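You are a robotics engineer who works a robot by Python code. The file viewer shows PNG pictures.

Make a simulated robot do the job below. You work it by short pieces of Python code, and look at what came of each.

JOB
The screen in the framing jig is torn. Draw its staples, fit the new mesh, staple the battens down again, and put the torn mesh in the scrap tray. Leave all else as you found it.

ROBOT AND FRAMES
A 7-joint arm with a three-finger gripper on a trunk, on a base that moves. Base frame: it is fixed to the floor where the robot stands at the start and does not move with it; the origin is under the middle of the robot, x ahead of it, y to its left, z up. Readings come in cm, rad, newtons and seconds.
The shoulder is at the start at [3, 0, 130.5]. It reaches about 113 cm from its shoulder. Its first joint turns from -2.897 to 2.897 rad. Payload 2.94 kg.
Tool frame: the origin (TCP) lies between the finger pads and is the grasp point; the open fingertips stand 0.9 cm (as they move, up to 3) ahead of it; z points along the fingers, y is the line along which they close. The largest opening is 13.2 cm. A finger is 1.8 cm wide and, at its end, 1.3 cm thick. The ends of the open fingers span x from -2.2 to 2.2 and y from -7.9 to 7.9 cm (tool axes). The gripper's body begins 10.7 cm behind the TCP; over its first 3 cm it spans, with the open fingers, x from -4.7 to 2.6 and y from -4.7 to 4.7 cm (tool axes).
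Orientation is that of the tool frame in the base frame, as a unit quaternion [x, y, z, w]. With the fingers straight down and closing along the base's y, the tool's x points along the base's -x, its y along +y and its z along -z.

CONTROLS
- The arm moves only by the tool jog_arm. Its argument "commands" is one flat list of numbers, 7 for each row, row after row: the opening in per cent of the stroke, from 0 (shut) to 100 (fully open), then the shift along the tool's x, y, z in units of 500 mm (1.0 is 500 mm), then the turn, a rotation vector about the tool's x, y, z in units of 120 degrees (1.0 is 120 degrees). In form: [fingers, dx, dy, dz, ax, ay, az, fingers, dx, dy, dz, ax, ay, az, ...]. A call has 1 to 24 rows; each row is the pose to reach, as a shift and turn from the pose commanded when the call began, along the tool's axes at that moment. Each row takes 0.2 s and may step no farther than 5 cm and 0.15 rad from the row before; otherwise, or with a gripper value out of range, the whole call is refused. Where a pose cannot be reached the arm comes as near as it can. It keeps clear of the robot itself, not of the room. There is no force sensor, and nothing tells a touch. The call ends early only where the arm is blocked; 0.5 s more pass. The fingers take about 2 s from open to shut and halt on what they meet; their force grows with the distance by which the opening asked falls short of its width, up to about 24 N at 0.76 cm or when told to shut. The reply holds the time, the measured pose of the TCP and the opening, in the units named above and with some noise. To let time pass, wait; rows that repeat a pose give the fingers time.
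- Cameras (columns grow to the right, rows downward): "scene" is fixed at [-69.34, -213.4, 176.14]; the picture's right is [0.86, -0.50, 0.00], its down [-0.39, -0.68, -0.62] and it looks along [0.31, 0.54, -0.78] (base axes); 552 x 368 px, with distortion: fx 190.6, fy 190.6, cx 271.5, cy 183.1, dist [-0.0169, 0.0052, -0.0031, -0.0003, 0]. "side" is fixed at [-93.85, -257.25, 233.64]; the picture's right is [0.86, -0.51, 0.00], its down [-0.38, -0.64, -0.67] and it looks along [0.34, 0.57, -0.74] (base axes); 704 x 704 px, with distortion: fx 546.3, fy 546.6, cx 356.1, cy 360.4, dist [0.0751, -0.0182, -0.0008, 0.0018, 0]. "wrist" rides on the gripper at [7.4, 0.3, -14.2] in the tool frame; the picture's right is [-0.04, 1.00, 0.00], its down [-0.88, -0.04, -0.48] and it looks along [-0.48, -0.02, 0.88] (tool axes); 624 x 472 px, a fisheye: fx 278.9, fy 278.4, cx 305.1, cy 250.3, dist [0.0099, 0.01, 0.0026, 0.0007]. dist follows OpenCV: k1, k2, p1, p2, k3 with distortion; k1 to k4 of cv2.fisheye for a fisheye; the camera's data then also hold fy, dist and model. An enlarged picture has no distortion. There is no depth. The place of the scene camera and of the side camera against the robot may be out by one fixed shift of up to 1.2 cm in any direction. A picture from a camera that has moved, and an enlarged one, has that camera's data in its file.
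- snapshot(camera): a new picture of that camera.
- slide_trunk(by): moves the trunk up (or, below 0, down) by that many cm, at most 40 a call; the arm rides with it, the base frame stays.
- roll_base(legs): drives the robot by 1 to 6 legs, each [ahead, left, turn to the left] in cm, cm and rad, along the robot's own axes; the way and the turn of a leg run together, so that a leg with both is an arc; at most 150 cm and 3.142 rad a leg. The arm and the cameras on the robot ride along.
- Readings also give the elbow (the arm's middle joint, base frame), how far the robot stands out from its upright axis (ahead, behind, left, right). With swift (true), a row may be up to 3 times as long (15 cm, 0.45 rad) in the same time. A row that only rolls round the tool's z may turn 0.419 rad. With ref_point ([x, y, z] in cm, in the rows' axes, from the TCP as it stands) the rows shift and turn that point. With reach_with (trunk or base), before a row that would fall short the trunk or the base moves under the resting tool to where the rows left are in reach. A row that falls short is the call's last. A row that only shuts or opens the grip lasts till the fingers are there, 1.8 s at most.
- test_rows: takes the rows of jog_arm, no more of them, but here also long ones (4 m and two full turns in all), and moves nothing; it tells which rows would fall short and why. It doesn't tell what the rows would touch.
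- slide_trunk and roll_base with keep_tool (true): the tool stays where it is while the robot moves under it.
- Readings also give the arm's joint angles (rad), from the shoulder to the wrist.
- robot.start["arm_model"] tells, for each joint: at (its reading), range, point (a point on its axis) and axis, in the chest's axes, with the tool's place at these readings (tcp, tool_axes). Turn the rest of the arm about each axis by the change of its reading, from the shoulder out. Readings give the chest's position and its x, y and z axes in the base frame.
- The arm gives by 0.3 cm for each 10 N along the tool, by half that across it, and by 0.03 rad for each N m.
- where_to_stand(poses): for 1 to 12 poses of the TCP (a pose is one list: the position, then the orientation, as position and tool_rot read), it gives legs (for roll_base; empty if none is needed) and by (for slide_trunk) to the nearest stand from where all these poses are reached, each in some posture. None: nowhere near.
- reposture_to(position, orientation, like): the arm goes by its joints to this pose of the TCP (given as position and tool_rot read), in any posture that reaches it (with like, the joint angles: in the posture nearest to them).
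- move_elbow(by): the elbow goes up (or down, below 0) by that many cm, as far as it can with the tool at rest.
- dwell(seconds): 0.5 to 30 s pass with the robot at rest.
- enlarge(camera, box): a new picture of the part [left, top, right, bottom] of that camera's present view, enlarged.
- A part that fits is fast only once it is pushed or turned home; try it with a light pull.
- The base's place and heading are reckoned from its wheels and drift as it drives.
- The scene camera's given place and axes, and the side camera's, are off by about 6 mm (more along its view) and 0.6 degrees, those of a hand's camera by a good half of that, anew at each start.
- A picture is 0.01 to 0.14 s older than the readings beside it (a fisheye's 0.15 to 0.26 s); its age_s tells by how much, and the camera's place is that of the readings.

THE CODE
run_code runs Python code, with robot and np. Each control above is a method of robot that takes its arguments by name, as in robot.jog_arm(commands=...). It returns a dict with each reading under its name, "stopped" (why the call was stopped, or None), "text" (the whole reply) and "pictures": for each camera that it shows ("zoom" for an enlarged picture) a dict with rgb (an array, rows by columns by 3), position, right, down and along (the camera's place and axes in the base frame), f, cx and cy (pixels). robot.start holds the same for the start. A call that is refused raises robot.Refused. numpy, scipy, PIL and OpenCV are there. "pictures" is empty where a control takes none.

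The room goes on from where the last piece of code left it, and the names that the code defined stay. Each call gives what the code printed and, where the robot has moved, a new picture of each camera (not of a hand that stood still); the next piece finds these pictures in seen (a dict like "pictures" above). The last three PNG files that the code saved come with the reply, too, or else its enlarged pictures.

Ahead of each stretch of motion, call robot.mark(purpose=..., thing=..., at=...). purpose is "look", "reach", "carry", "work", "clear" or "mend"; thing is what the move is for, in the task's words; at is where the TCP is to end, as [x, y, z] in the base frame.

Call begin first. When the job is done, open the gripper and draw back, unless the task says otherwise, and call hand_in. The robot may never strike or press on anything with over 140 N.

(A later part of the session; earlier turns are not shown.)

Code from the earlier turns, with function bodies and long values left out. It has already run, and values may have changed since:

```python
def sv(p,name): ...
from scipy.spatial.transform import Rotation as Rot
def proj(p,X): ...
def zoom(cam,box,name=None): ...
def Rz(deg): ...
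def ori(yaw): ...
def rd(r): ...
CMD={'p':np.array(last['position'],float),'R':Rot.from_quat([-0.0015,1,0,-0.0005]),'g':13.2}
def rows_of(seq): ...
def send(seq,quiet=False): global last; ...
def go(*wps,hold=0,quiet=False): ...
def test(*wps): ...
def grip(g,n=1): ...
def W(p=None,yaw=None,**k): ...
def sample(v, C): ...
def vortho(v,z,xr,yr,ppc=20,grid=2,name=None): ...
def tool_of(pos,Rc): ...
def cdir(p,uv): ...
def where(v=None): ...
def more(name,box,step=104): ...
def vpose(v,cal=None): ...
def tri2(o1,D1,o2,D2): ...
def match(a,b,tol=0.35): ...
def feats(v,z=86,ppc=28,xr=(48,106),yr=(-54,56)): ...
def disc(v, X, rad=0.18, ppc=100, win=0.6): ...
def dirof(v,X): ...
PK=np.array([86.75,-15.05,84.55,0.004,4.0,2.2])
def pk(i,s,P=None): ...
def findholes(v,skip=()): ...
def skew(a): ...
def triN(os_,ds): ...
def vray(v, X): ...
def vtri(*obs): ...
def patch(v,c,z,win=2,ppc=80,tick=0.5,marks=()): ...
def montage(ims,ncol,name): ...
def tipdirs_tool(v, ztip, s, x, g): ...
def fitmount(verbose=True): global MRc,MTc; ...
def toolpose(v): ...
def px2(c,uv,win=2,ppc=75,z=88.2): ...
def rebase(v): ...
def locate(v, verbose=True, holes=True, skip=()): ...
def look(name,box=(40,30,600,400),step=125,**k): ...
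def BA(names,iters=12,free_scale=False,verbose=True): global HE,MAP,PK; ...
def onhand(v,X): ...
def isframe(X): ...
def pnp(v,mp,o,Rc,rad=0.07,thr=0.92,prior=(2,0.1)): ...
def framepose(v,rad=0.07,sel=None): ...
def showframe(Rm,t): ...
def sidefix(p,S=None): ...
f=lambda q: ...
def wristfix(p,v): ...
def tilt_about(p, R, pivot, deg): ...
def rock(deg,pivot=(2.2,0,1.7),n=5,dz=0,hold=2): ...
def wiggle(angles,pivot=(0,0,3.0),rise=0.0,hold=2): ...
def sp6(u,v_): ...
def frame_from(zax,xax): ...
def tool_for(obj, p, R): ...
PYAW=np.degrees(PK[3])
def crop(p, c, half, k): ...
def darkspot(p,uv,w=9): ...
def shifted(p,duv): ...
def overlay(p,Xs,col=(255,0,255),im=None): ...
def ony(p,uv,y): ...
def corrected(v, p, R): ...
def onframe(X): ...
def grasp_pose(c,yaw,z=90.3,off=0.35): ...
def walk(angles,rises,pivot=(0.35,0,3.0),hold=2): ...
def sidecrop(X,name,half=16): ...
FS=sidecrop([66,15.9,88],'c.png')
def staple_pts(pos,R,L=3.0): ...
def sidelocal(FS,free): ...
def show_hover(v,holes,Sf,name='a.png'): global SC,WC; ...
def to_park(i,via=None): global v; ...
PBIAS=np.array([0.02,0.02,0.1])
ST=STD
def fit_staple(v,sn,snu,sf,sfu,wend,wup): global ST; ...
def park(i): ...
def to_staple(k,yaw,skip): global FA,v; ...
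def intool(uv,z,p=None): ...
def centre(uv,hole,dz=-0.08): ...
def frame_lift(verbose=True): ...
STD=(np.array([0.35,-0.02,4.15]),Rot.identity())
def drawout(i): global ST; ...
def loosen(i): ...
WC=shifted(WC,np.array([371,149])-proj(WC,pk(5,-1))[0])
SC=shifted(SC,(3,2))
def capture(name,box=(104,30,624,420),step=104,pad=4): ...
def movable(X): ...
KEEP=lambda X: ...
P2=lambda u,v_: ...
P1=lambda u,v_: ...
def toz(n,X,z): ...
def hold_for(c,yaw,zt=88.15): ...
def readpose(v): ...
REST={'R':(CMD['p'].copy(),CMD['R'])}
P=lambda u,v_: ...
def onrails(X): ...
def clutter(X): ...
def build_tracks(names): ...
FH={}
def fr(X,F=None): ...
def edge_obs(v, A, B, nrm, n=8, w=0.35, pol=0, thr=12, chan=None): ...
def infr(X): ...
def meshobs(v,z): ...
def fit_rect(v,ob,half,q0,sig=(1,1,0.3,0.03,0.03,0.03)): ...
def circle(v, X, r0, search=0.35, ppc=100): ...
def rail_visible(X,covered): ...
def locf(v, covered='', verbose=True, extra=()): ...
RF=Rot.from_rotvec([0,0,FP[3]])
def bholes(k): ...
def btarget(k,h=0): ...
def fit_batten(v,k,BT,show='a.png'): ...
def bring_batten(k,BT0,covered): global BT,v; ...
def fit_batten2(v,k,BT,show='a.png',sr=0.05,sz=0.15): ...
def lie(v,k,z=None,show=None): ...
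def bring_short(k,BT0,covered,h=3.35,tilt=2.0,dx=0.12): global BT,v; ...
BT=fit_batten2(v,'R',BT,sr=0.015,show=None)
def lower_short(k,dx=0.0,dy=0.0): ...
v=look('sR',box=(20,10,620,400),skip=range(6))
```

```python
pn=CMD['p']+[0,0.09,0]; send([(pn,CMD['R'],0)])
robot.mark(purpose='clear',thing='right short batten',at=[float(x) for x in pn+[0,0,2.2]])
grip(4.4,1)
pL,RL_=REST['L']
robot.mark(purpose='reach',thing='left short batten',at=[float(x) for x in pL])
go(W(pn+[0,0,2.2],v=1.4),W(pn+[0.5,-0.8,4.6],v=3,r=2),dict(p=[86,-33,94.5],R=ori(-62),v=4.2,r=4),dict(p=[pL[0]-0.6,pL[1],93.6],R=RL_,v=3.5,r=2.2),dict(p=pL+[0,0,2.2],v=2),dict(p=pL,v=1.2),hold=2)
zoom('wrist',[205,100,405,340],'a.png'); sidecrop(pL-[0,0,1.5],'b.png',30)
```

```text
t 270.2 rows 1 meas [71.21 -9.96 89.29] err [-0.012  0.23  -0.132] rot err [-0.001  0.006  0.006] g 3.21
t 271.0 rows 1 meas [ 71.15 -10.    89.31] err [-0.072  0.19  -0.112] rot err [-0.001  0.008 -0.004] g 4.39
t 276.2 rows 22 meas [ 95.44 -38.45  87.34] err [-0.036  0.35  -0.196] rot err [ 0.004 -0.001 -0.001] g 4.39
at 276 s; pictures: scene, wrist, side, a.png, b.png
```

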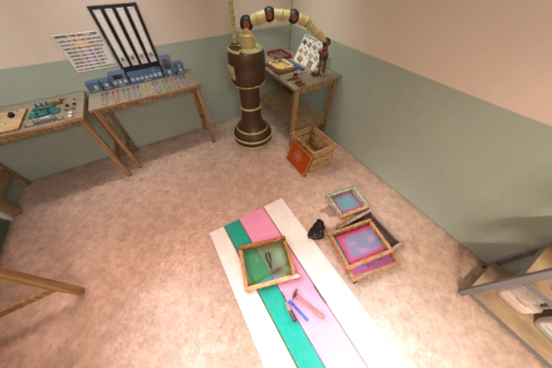

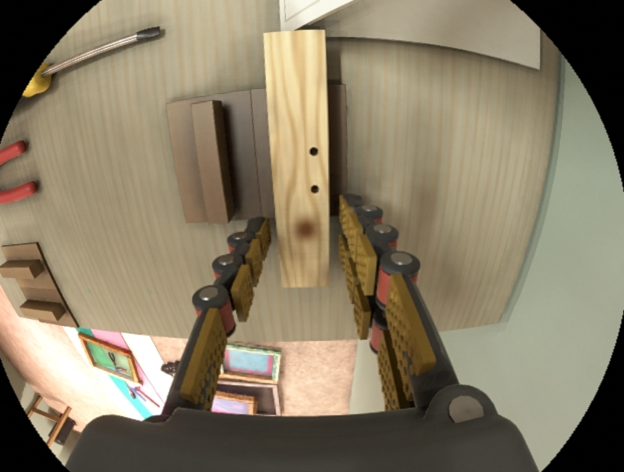

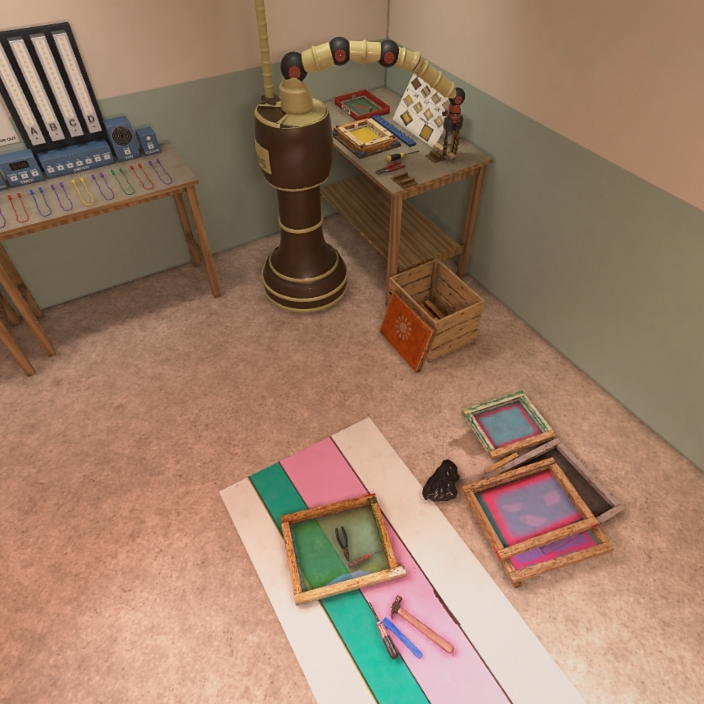

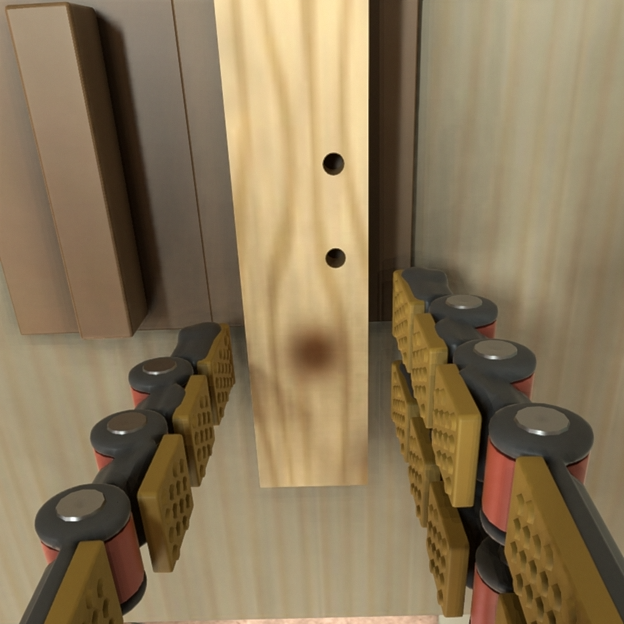

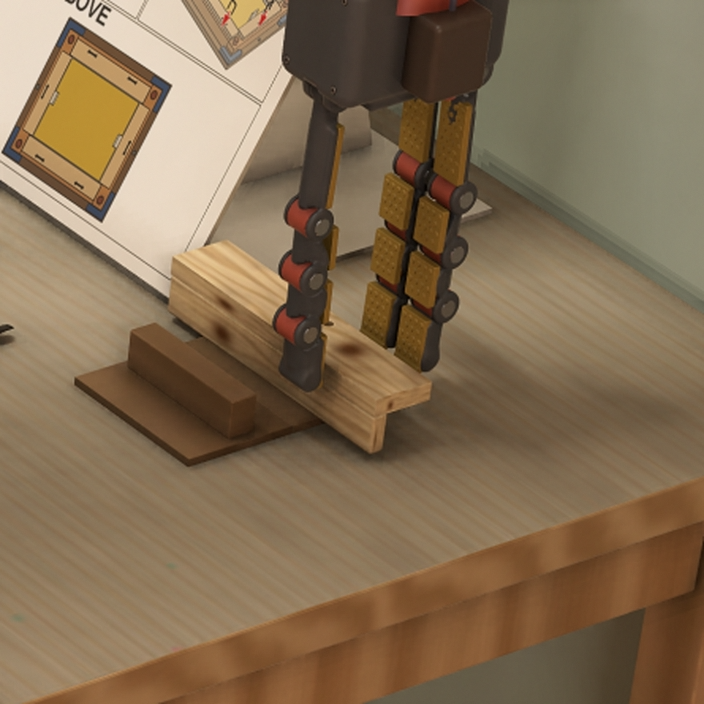

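```python
def bring_short(k,BT0,covered,h=3.35,tilt=2.0,dx=0.05):
    global v,BT
    p,R=btarget(k,h); pt,Rt=tool_for(BT0,p+[dx,0,0.2],Rot.from_rotvec([0,-np.radians(tilt),0])*R); pt=pt+[0.0,0.0,0.0]
    robot.mark(purpose='carry',thing=dict(R='right short',L='left short')[k]+' batten, back to the frame',at=[float(x) for x in pt])
    grip(0,1); p0=CMD['p'].copy(); wps=[W(p0+[0,0,2.4],v=1.1)]
    wps+=[W([p0[0]-1,p0[1],94.4],v=2.2,r=2),W([86,-33,95.2],v=4,r=4)]
    go(*wps,dict(p=[pt[0],pt[1]-0.3,95.8],R=Rt,v=4.5,r=1.6),dict(p=pt,R=Rt,v=0.9),hold=3)
    v=look('r'+k,box=(20,10,620,400),skip=range(6))
    BT=fit_batten2(v,k,BT0,sr=0.01)
bring_short('L',(np.array([3.95,0,1.4]),Rot.identity()),'NFR')
for k in 'NFR': lie(v,k,z=87.96)
vortho(v,87.96,(55,80),(-14,19),ppc=36,name='b.png')
sidecrop(fr([0,11,2]),'c.png',28)
```

```text
t 277.1 rows 1 meas [ 95.42 -38.62  87.5 ] err [-0.056  0.18  -0.036] rot err [ 0.001 -0.004  0.001] g 3.21
t 282.8 rows 24 meas [70.94 15.46 92.95] err [-0.278  0.275 -0.146] rot err [ 0.     0.003 -0.004] g 3.21
t 283.3 rows 2 meas [70.96 15.45 92.95] err [-0.258  0.265 -0.146] rot err [ 0.     0.003 -0.004] g 3.21
rL 20 tiles 36.3 s
loc: n 162 inl 112 holes 2 med 0.00060 TCP [71.181 15.118 93.019] cmd err [-0.037 -0.067 -0.077] rot err [0.    0.002 0.   ] vs reading [0.05  0.044 0.073]
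holes 2 edges 15 res [0.1 0.1 0.  0.4 0.1 0.1 0.  0.2 0.4 0.2 0.5 0.3 0.2 0.1 0.  0.2 0.2 0.1 0.2 0.4 0.2 0.  0.1 0.6 0.4] half length 7.896463682456905
in hand [ 3.893 -0.037  1.342] [-0.097 -0.017 -0.075]
off target [ 0.065 -0.104  3.539] [ 0.116 -1.926  0.088]
N [-7.6 -0.8  0. ] [-0.035  0.03   0.   ] (np.float32(0.38729843),)
N [-5.4 -0.8  0. ] [-0.03   0.025  0.   ] (np.float32(0.38729843),)
N [ 5.4 -0.8  0. ] [-0.    -0.015  0.   ] (np.float32(0.38729843),)
N [ 7.6 -0.8  0. ] [ 0.005 -0.015  0.   ] (np.float32(0.38729843),)
F [-7.6  0.8  0. ] [0.035 0.055 0.   ] (np.float32(0.3627824),)
F [-5.4  0.8  0. ] [0.045 0.045 0.   ] (np.float32(0.3854606),)
F [5.4 0.8 0. ] [0.075 0.04  0.   ] (np.float32(0.17466158),)
F [7.6 0.8 0. ] None None
R [-1.1 -0.8  0. ] [-0.01  0.05  0.  ] (np.float32(0.38729843),)
R [ 1.1 -0.8  0. ] [0.01 0.06 0.  ] (np.float32(0.38729843),)
at 283 s; pictures: scene, wrist, side, a.png, b.png, c.png
```

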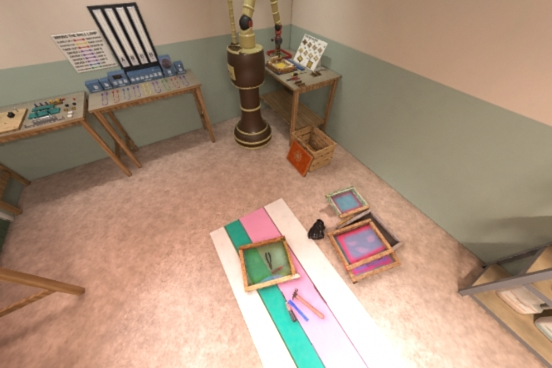

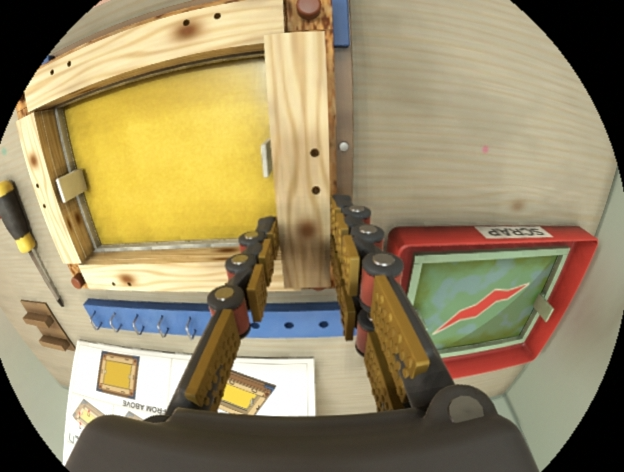

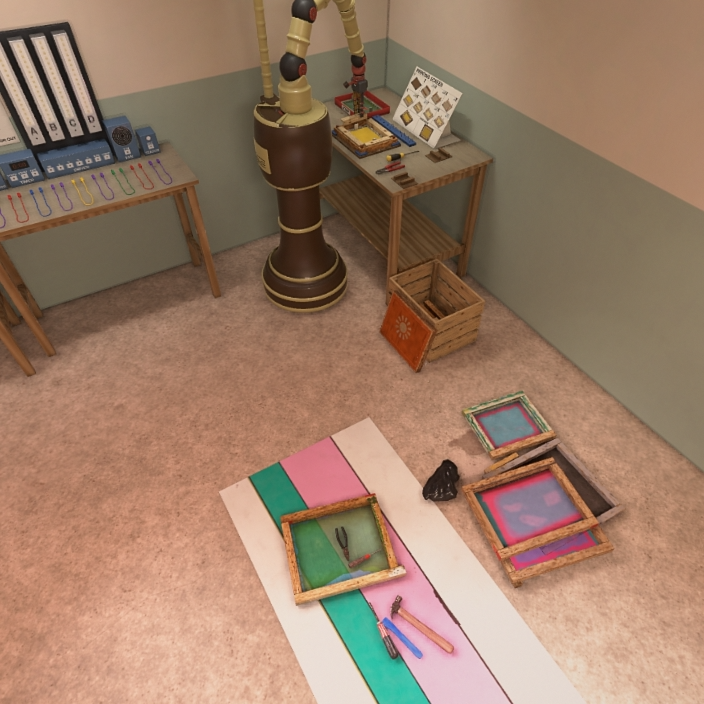

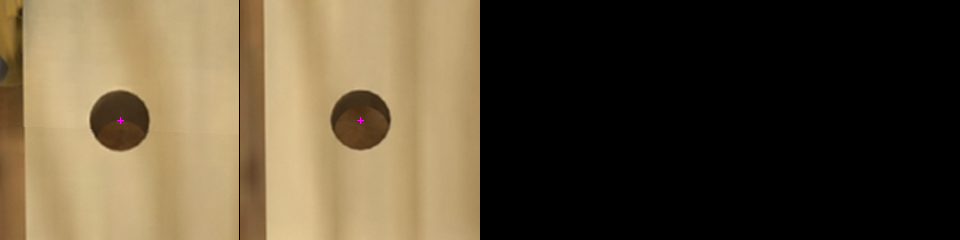

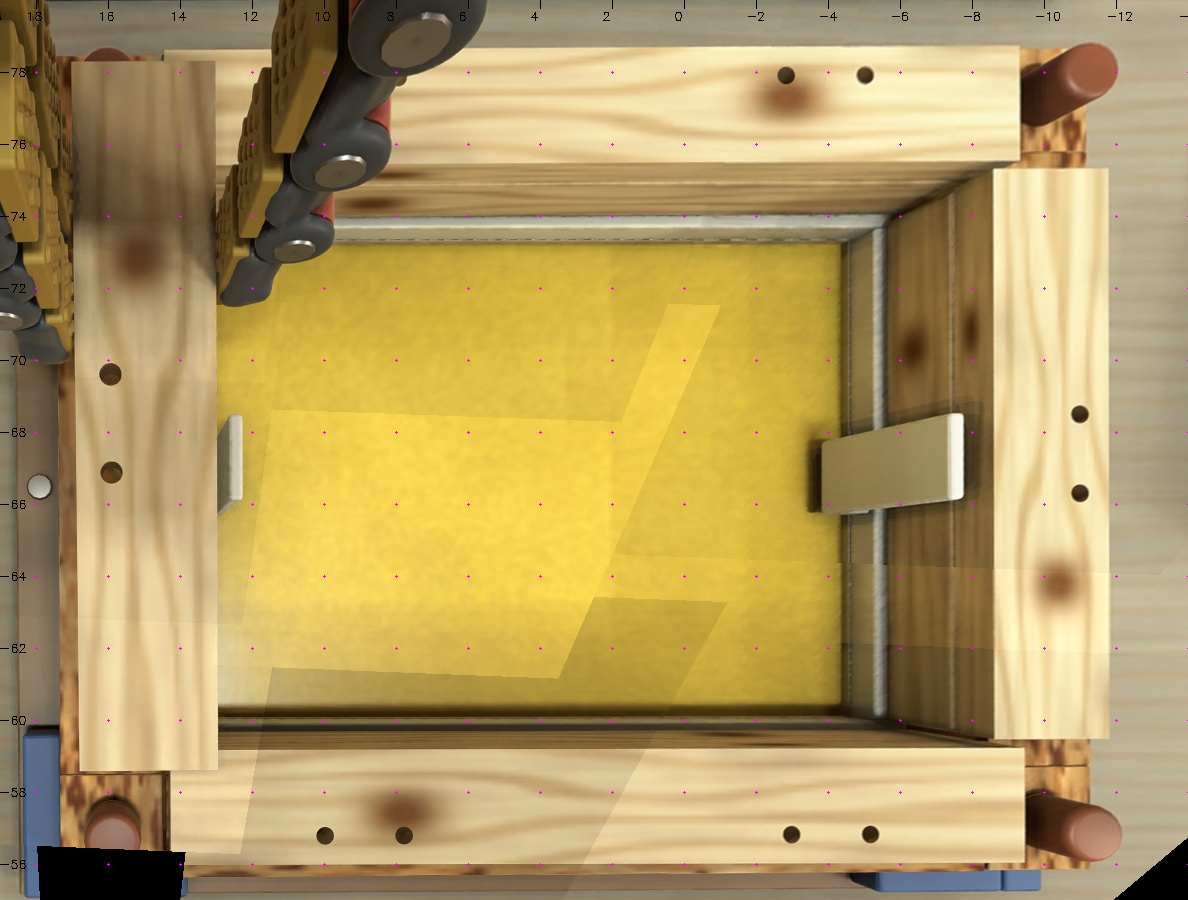

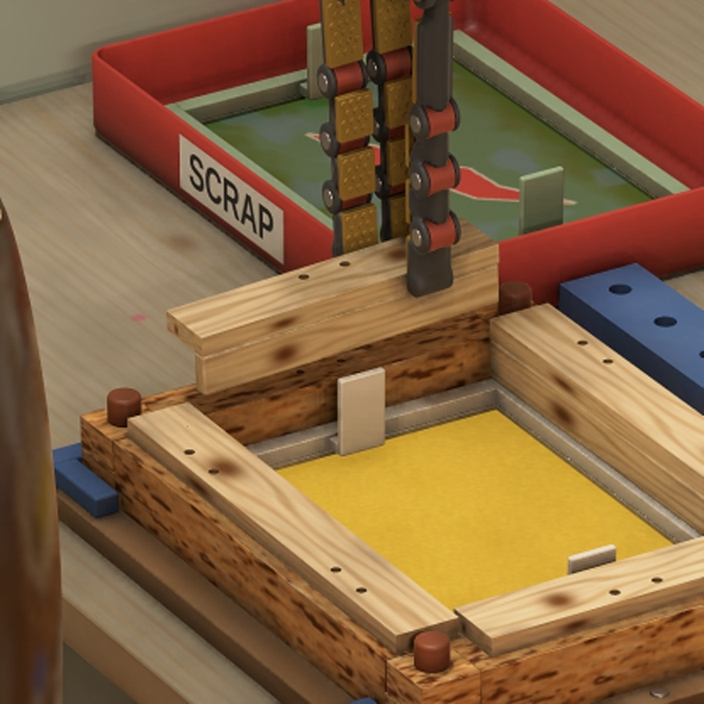

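```python
p,R=btarget('L',0); seq=[]
for h,t,x,y in ((3.15,1.8,0.03,-0.06),(2.75,1.6,-0.02,-0.06),(2.3,1.2,-0.03,-0.06),(1.7,0.6,0,-0.05),(1.1,0,0.01,-0.01),(0.55,0,0.01,0.02),(0.15,0,0.01,0.02),(-0.05,0,0.01,0.02)):
    q,Rq=corrected(v,*tool_for(BT,p+[x,y,h],Rot.from_rotvec([0,-np.radians(t),0])*R)); seq.append((q,Rq,0))
robot.mark(purpose='carry',thing='left short batten, onto the frame',at=[float(x) for x in seq[-1][0]])
send(seq+[seq[-1]]*2)
v=look('sL',box=(20,10,620,400),skip=range(6))
BT1=fit_batten2(v,'L',BT,sr=0.01)
for k in 'NFRL': lie(v,k,z=87.96)
sidecrop(fr([0,0,1]),'b.png',36)
```

```text
t 285.4 rows 10 meas [71.15 15.54 89.25] err [-0.06   0.234 -0.127] rot err [ 0.002 -0.001  0.004] g 3.21
sL 20 tiles 35.2 s
loc: n 78 inl 61 holes 3 med 0.00047 TCP [71.147 15.233 89.402] cmd err [-0.063 -0.074  0.025] rot err [0.003 0.001 0.003] vs reading [-0.018 -0.118 -0.059]
holes 2 edges 13 res [0.1 0.2 0.2 0.9 0.1 0.  0.1 0.1 0.4 0.4 0.3 0.1 0.  0.1 0.1 0.  0.1 0.1 0.1 0.  0.  0.6 0.5] half length 7.901710773291327
in hand [ 3.892 -0.034  1.357] [-0.136  0.007 -0.1  ]
off target [-0.014  0.008  0.035] [ 0.175 -0.006  0.2  ]
N [-7.6 -0.8  0. ] [-0.03 -0.01  0.  ] (np.float32(0.38729843),)
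N [-5.4 -0.8  0. ] [-0.03 -0.01  0.  ] (np.float32(0.38729843),)
N [ 5.4 -0.8  0. ] [-0.01 -0.04  0.  ] (np.float32(0.38729843),)
N [ 7.6 -0.8  0. ] [-0.   -0.03  0.  ] (np.float32(0.38729843),)
F [-7.6  0.8  0. ] [0.06  0.045 0.   ] (np.float32(0.3741759),)
F [-5.4  0.8  0. ] [0.055 0.04  0.   ] (np.float32(0.3677666),)
F [5.4 0.8 0. ] None None
F [7.6 0.8 0. ] None None
R [-1.1 -0.8  0. ] None None
R [ 1.1 -0.8  0. ] [0.005 0.025 0.   ] (np.float32(0.3477168),)
L [-1.1  0.8  0. ] [0.01  0.015 0.   ] (np.float32(0.38040018),)
L [1.1 0.8 0. ] [0. 0. 0.] (np.float32(0.38413766),)
at 285 s; pictures: scene, wrist, side, a.png, b.png
```

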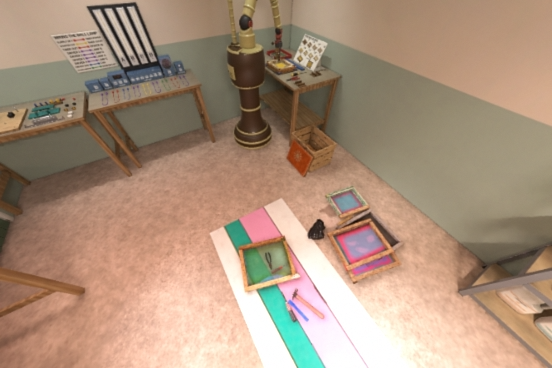

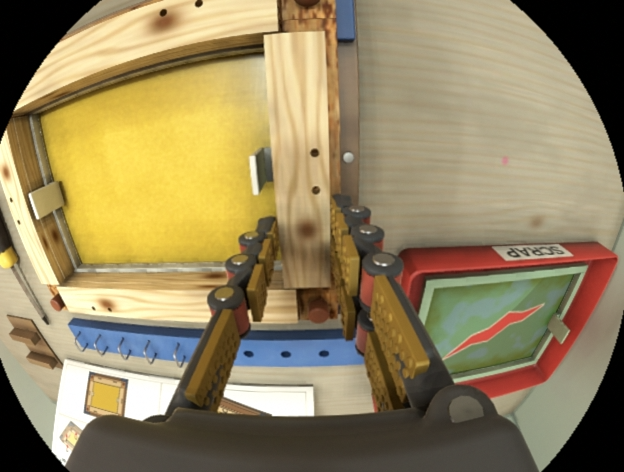

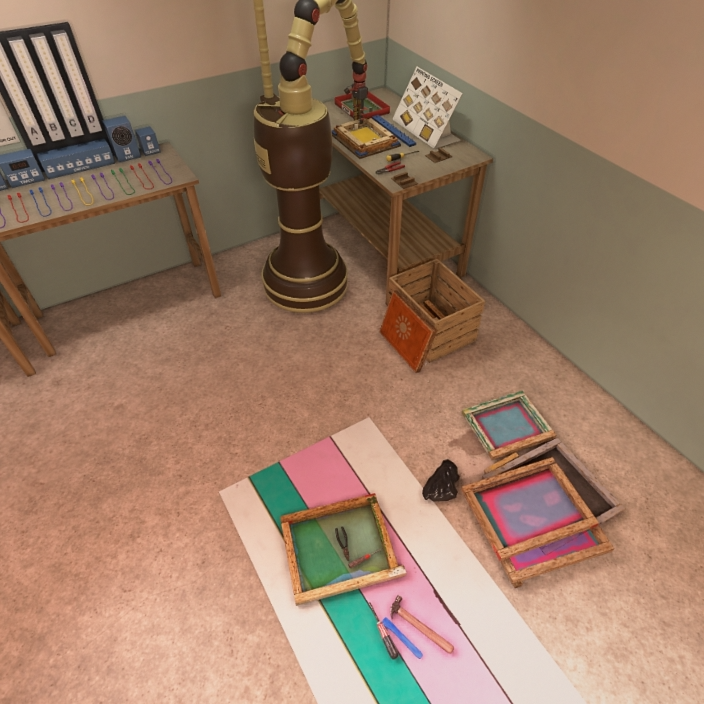

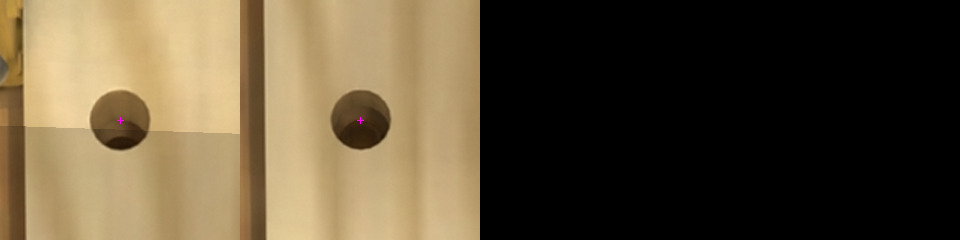

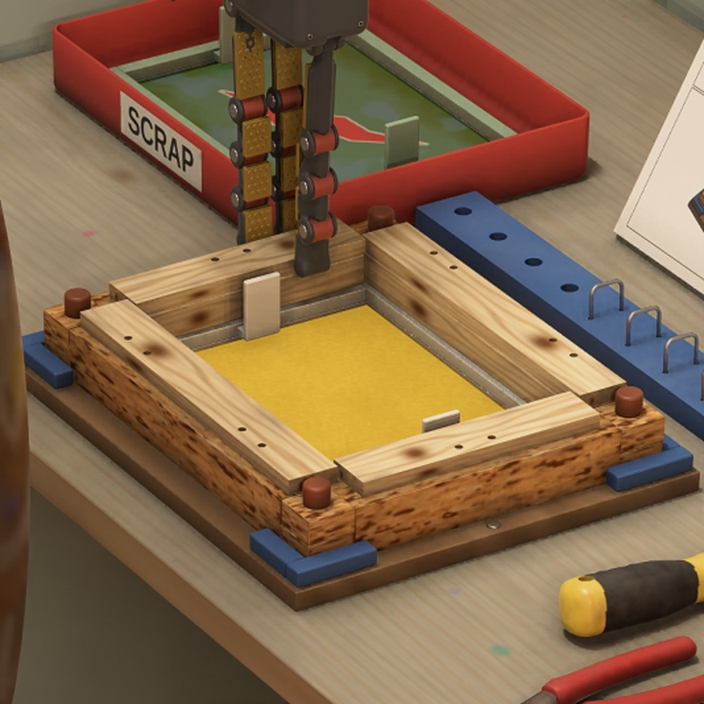

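```python
print(STD,PYAW,PBIAS,PK)
pn=CMD['p'].copy()
robot.mark(purpose='clear',thing='left short batten',at=[float(x) for x in pn+[0,0,2.2]])
grip(4.3,1)
pg,Rg=grasp_pose(pk(5,0),PYAW,z=87.3)
robot.mark(purpose='reach',thing='staple in the parking block',at=[float(x) for x in pg])
go(W(pn+[0,0,2.2],v=1.4),W(pn+[0.8,-0.5,3.6],v=2.5,r=1.4),dict(p=pg+[-0.5,0,5.0],R=Rg,g=1.5,v=3.5,r=2.0),dict(p=pg+[0,0,2.0],v=2),dict(p=pg,v=1.0),hold=2)
v=look('q5',box=(20,10,620,400),skip=range(6))
FA=zoom('wrist',[265,190,345,280],'a.png'); sidecrop(pk(5,0)+[0,0,1],'b.png',12)
```

```text
(array([ 0.35, -0.02,  4.15]), Rotation.from_matrix(array([[1., 0., 0.],
                            [0., 1., 0.],
                            [0., 0., 1.]]))) 0.30627653594876214 [0.02 0.02 0.1 ] [ 86.834 -15.378  84.334   0.005   3.999   2.2  ]
t 286.4 rows 1 meas [71.2  15.55 89.29] err [-0.01   0.244 -0.087] rot err [0.    0.001 0.004] g 4.33
t 289.3 rows 14 meas [87.08  4.9  87.01] err [ 0.003  0.28  -0.29 ] rot err [-0.004  0.002  0.001] g 1.53
q5 20 tiles 34.2 s
loc: n 154 inl 128 holes 4 med 0.00039 TCP [87.126  4.619 87.243] cmd err [ 0.048 -0.002 -0.057] rot err [-0.003  0.003  0.002] vs reading [ 0.002 -0.009  0.006]
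at 289 s; pictures: scene, wrist, side, a.png, b.png
```

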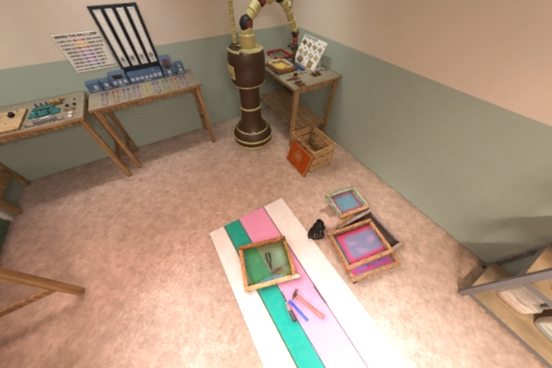

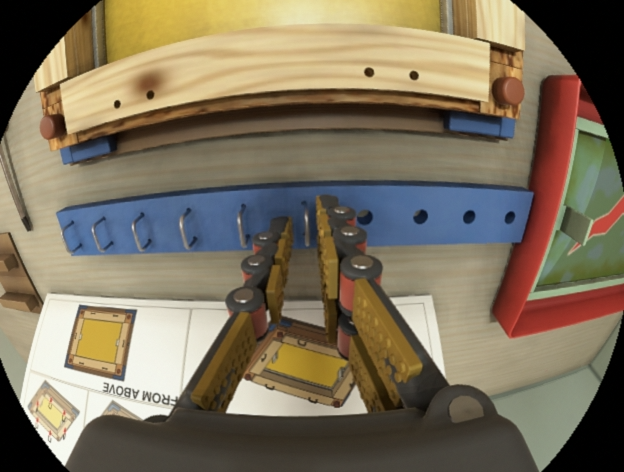

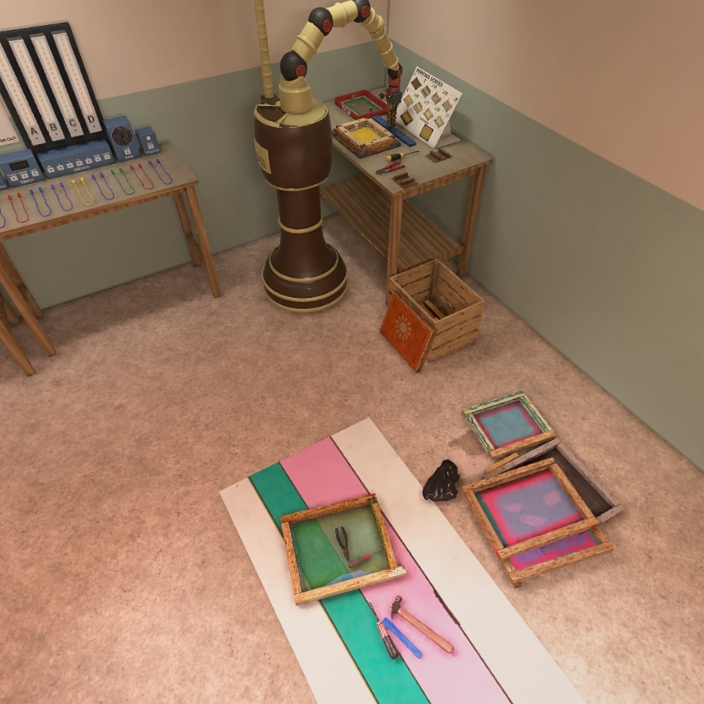

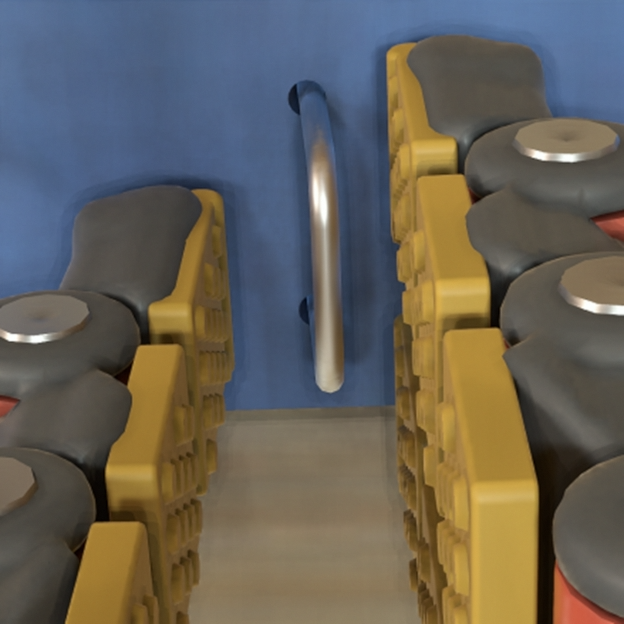

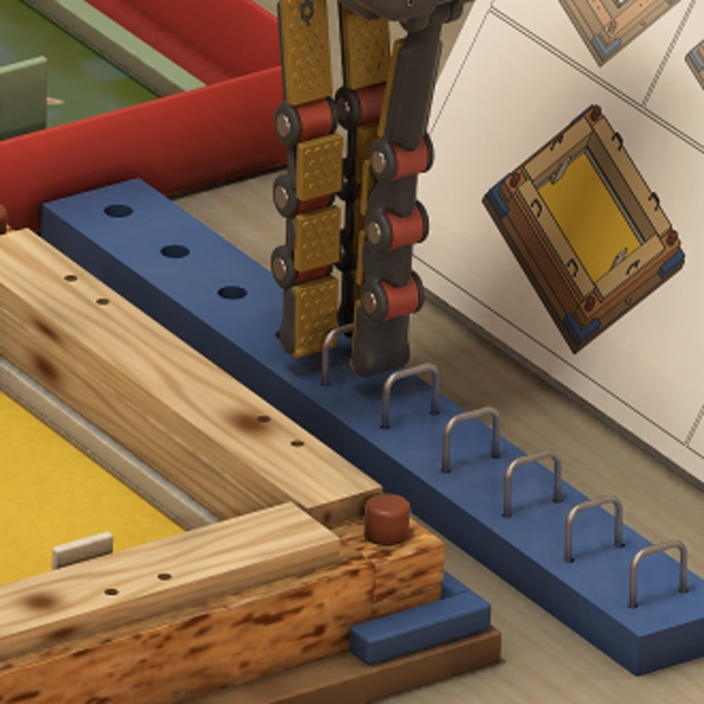

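```python
def crown_z(uv,xc,p=None):
    # tool z of the crown's axis, from the ray that grazes the far shoulder; xc = staple centre in tool x
    d=MRc.T@cdir(p or FA,uv); d=np.array([d[0],d[2]]); d/=np.linalg.norm(d); n=np.array([d[1],-d[0]])  # n points to +x,+z side
    o=np.array([MTc[0],MTc[2]]); xa=xc-0.6
    return (0.62-n[0]*(xa-o[0]))/n[1]+o[1]-0.5
a,b=toolpose(v); hc=b.inv().apply(pk(5,0)-a); print('holes centre in tool',hc,'near hole',intool((305,97),hc[2]),'far',intool((315,310),hc[2]))
cz=crown_z((329,392),hc[0]); print('crown z in tool',cz,'world',a[2]-cz)
grip(0,1); robot.dwell(seconds=0.5) if False else None
FA=zoom('wrist',[265,190,345,280],'a.png')
```

```text
holes centre in tool [0.389 0.012 2.91 ] near hole [ 1.496 -0.007  2.91 ] far [-0.717 -0.009  2.91 ]
crown z in tool 1.0107986799316517 world 86.23246058898764
t 290.1 rows 1 meas [87.07  4.89 87.05] err [-0.007  0.27  -0.25 ] rot err [-0.004  0.002  0.001] g 0.23
at 290 s; pictures: scene, wrist, side, a.png
```

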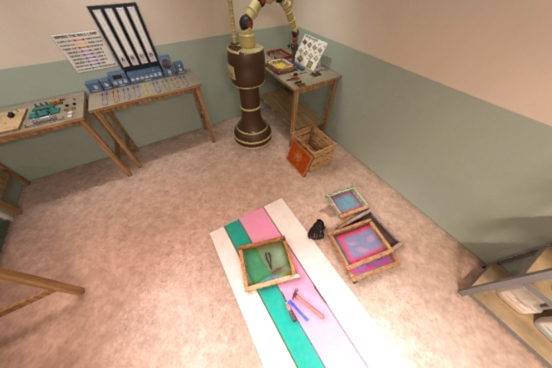

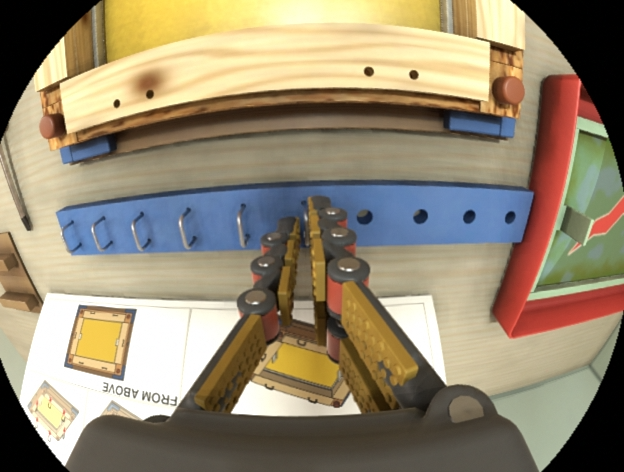

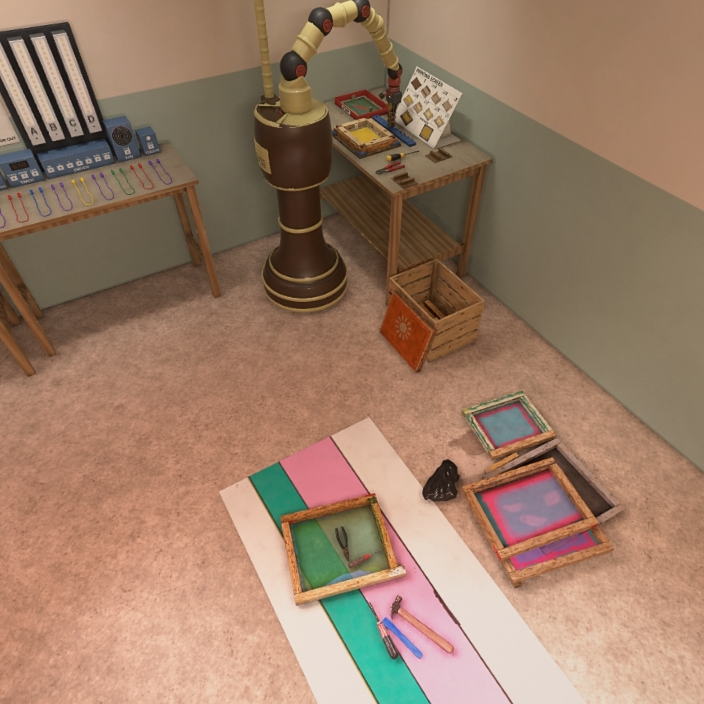

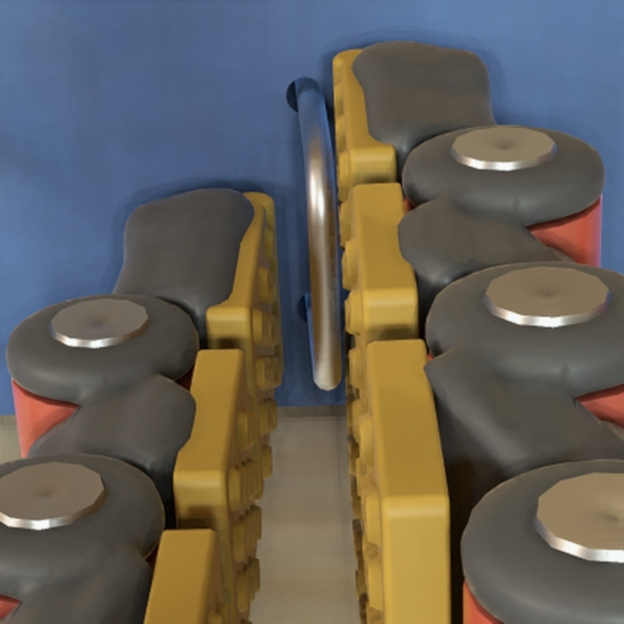

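```python
SK={'L':(0,'L'),'R':(0,'R'),'FL':(-90,'F'),'FR':(-90,'F'),'NL':(-90,'N'),'NR':(-90,'N')}
def sc(k,z=88.0):
    h=[FH[(k,s)] if (k,s)!=('NR',-1) else FH[('NR',1)]-RF.apply([0,2.2,0]) for s in (-1,1)]
    c=0.5*(h[0]+h[1]); return np.r_[c[:2],z]
def sR(k): return RF*ori(SK[k][0])
def sholes(k,z=87.96): return [sc(k,z)+sR(k).apply([s*1.1,0,0]) for s in (1,-1)]   # near, far
def side_batten(FS,skip=()):
    Sf=sidefix(FS); ds=[]
    for kk in SK:
        if kk in skip: continue
        for X in sholes(kk):
            uv=proj(Sf,X)[0]; d=darkspot(FS,uv,8)
            if d is not None and np.linalg.norm(d-uv)<6: ds.append(d-uv)
    print('side shift',np.round(ds,1).tolist()); return shifted(Sf,np.median(ds,0)) if ds else Sf
DONE=[]; PARKED=list(range(6))
def to_holes(k,i,bias=(0,0,0)):
    global v,FS
    pt,Rt=tool_for(ST,sc(k,88.85),sR(k)); pt=pt+bias; p0=CMD['p'].copy()
    robot.mark(purpose='carry',thing='staple, to the holes of the batten',at=[float(x) for x in pt])
    d=np.r_[(pt-p0)[:2],0]; d/=np.linalg.norm(d)
    go(W(p0+[0,0,1.9],v=0.8),W([p0[0],p0[1],94.6],v=2.4,r=1.6),dict(p=np.r_[pt[:2],95.2]-d*0.3,R=Rt,v=4.2,r=1.3),dict(p=pt,R=Rt,v=0.9),hold=3)
    PARKED.remove(i); hover_look(k)
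def hover_look(k):
    global v,FS
    v=look('h'+k,box=(20,10,620,400),skip=range(6))
    for kk in 'NFRL': lie(v,kk,z=87.96)
    FS=sidecrop(sc(k,89.0),None,14)
    show_hover(v,sholes(k),side_batten(FS,DONE+[k]))
    sv(FS,'b.png')
ST=(np.array([0.39,-0.02,4.01]),Rot.identity())
to_holes('L',5)
```

```text
t 293.6 rows 17 meas [67.54 16.24 92.69] err [-0.086  0.226 -0.17 ] rot err [-0.004  0.002  0.   ] g 0.23
hL 20 tiles 38.5 s
loc: n 128 inl 86 holes 2 med 0.00071 TCP [67.541 15.927 92.781] cmd err [-0.084 -0.087 -0.079] rot err [-0.001  0.004  0.003] vs reading [-0.089 -0.046 -0.062]
N [-7.6 -0.8  0. ] [-0.05  0.03  0.  ] (np.float32(0.3869119),)
N [-5.4 -0.8  0. ] [-0.04   0.025  0.   ] (np.float32(0.38729367),)
N [ 5.4 -0.8  0. ] [-0.005 -0.01   0.   ] (np.float32(0.38396302),)
N [ 7.6 -0.8  0. ] [ 0.015 -0.015  0.   ] (np.float32(0.38729843),)
F [-7.6  0.8  0. ] [0.04 0.06 0.  ] (np.float32(0.35086247),)
F [-5.4  0.8  0. ] [0.05 0.06 0.  ] (np.float32(0.38067082),)
F [5.4 0.8 0. ] [0.05 0.05 0.  ] (np.float32(0.38573217),)
F [7.6 0.8 0. ] None None
R [-1.1 -0.8  0. ] [-0.015  0.045  0.   ] (np.float32(0.3851082),)
R [ 1.1 -0.8  0. ] [0.   0.06 0.  ] (np.float32(0.38729843),)
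L [-1.1  0.8  0. ] [ 0.323 -0.292  0.   ] (np.float32(0.18126023),)
L [1.1 0.8 0. ] [0.04 0.03 0.  ] (np.float32(0.20796053),)
side shift [[0.3, -4.1]]
pred side [[202.0, 608.0], [199.0, 284.0], [508.0, 521.0], [507.0, 327.0]] wrist [[1087.0, 226.0], [1074.0, 511.0]]
at 294 s; pictures: scene, wrist, side, a.png, b.png
```

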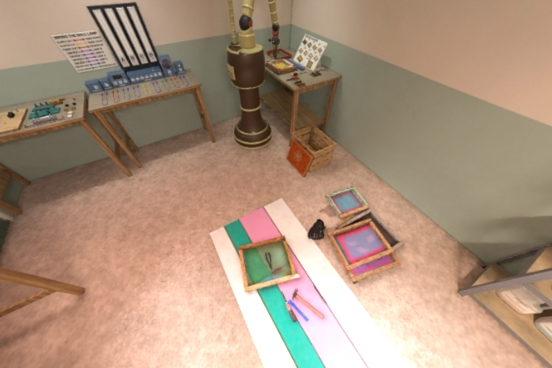

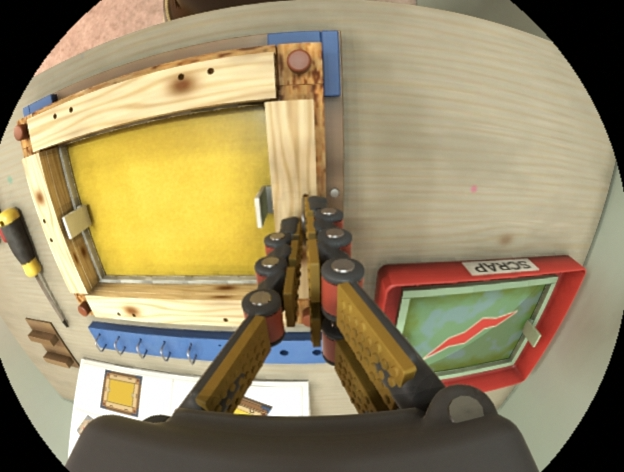

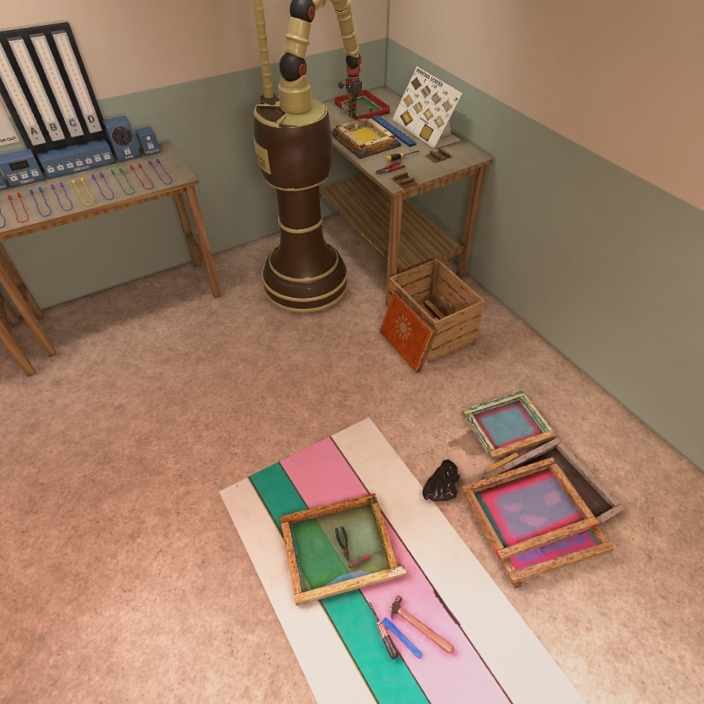

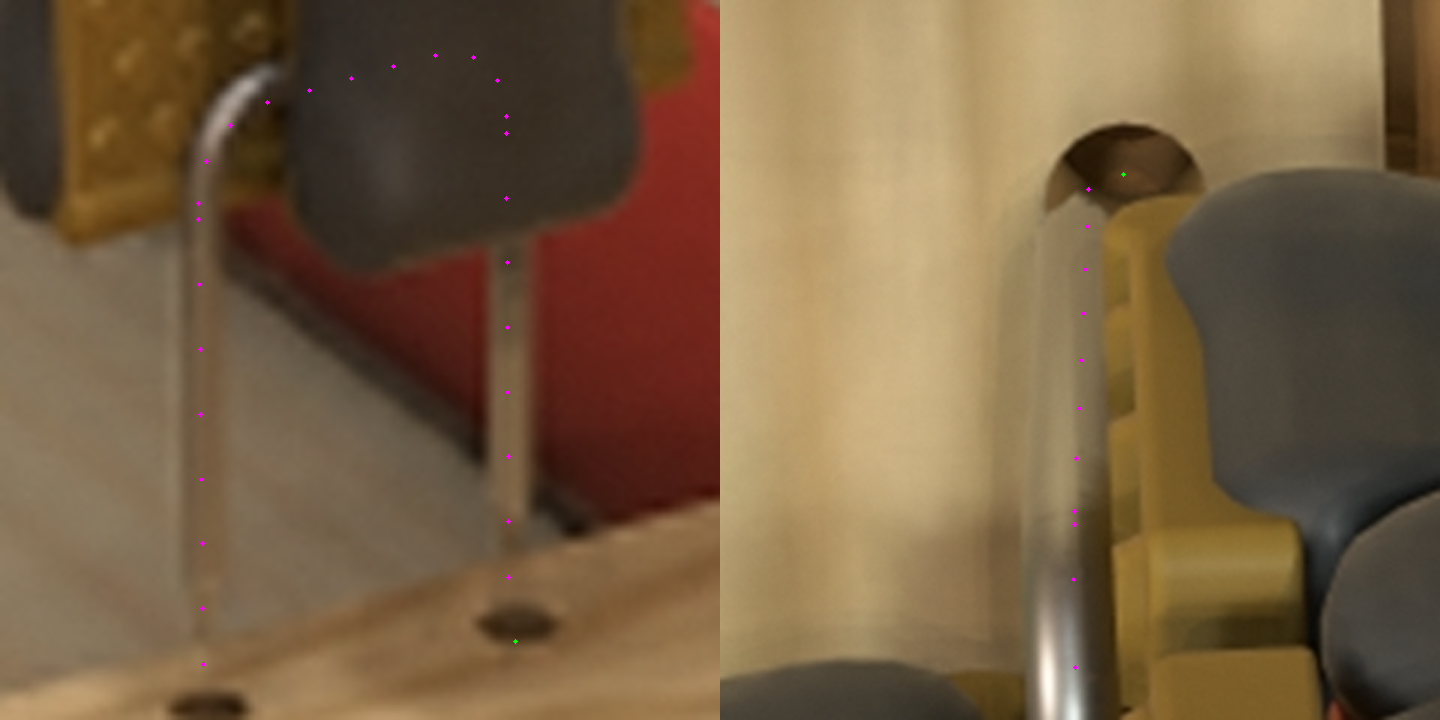

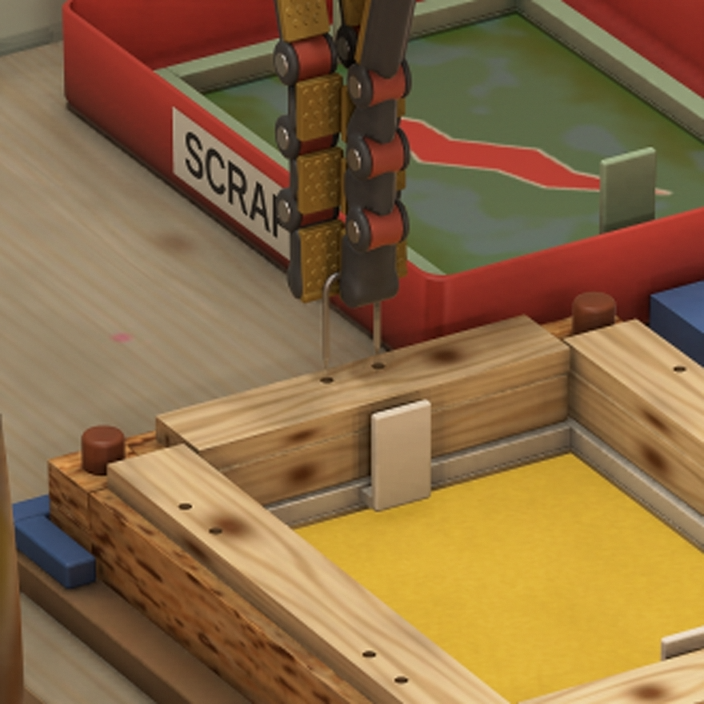

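```python
def side_holes(FS,k):
    Sf=sidefix(FS); ds=[]
    for X in sholes(k):
        uv=proj(Sf,X)[0]+SSH; d=darkspot(FS,uv,7)
        if d is not None:
            d2=darkspot(FS,d,8); d=d if d2 is None else d2
            if np.linalg.norm(d-uv)<7: ds.append(d-uv+SSH)
    print('side shift',np.round(ds,1).tolist()); return shifted(Sf,np.mean(ds,0) if ds else SSH)
SSH=np.array([0.5,-6.0])
def show_hover(v,holes,Sf,name='a.png'):
    global SC,WC
    a,b=toolpose(v); SP=staple_pts(a+b.apply(ST[0]),b*ST[1]); FA=zoom('wrist',[275,180,335,260]); Wf=wristfix(FA,v)
    SC=crop(Sf,proj(Sf,a+b.apply([0.3,0,3.2]))[0],60,6); WC=crop(Wf,proj(Wf,SP[4])[0],120,3)
    montage([overlay(SC,holes,(0,255,0),overlay(SC,SP)),overlay(WC,holes,(0,255,0),overlay(WC,SP))],2,name)
    print('pred side',proj(SC,SP[[1,6,-2,-5]]).round(0).tolist(),'wrist',(proj(WC,SP[[1,7]])+[720,0]).round(0).tolist())
show_hover(v,sholes('L'),side_holes(FS,'L'))
```

```text
side shift [[0.5, -7.6], [0.8, -6.6]]
pred side [[198.0, 542.0], [195.0, 218.0], [504.0, 455.0], [503.0, 261.0]] wrist [[1087.0, 226.0], [1074.0, 511.0]]
at 294 s; pictures: a.png
```

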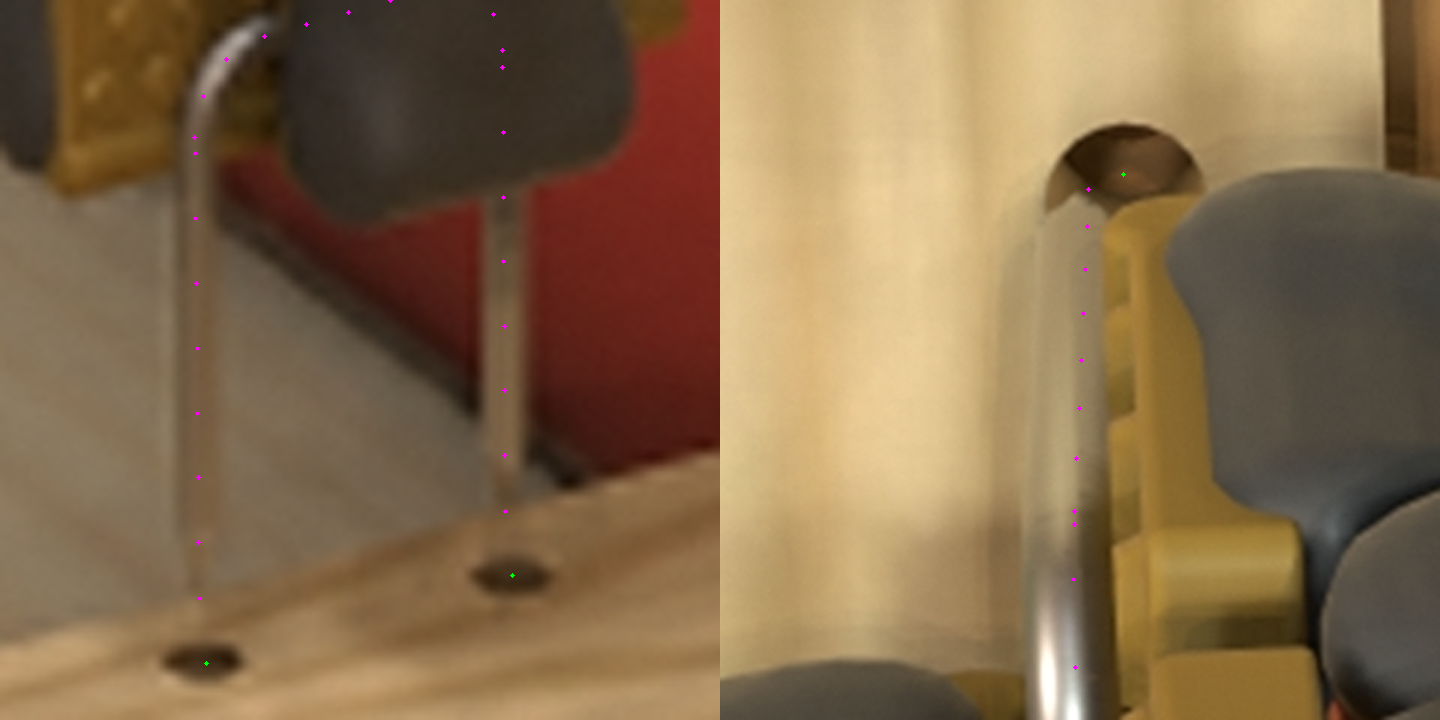

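```python
fit_staple(v,(197,540),(196,218),(505,458),(506,261),(1071,232),(1066,511))
def feed(k,zend=86.95,d=(0,0,0)):
    global FS,FA
    p1,R1=corrected(v,*tool_for(ST,sc(k,88.6)+d,sR(k))); print('corr',p1-CMD['p'],np.degrees((R1*CMD['R'].inv()).as_rotvec()))
    pe=p1-[0,0,88.6-zend]
    robot.mark(purpose='work',thing='staple, into its holes',at=[float(x) for x in pe])
    go(dict(p=p1,R=R1,v=0.22),W(pe,v=0.35),hold=2)
    FS=sidecrop(sc(k,89.0),'b.png',10); FA=zoom('wrist',[265,170,345,260],'a.png')
feed('L')
```

```text
in hand [ 0.413 -0.064  3.98 ] [0.535 0.636 0.031] res [ 0.6 -0.2 -0.4 -0.  -0.3  0.4  0.1 -0.9  0.   0.1  0.2  0.1 -0.1  0. ]
world [67.114 15.853 88.803]
corr [ 0.063  0.094 -0.196] [ 0.614 -0.841 -0.151]
t 295.7 rows 10 meas [67.52 16.29 91.02] err [-0.169  0.182  0.006] rot err [-0.001  0.007  0.003] g 0.23
at 296 s; pictures: scene, wrist, side, b.png, a.png
```

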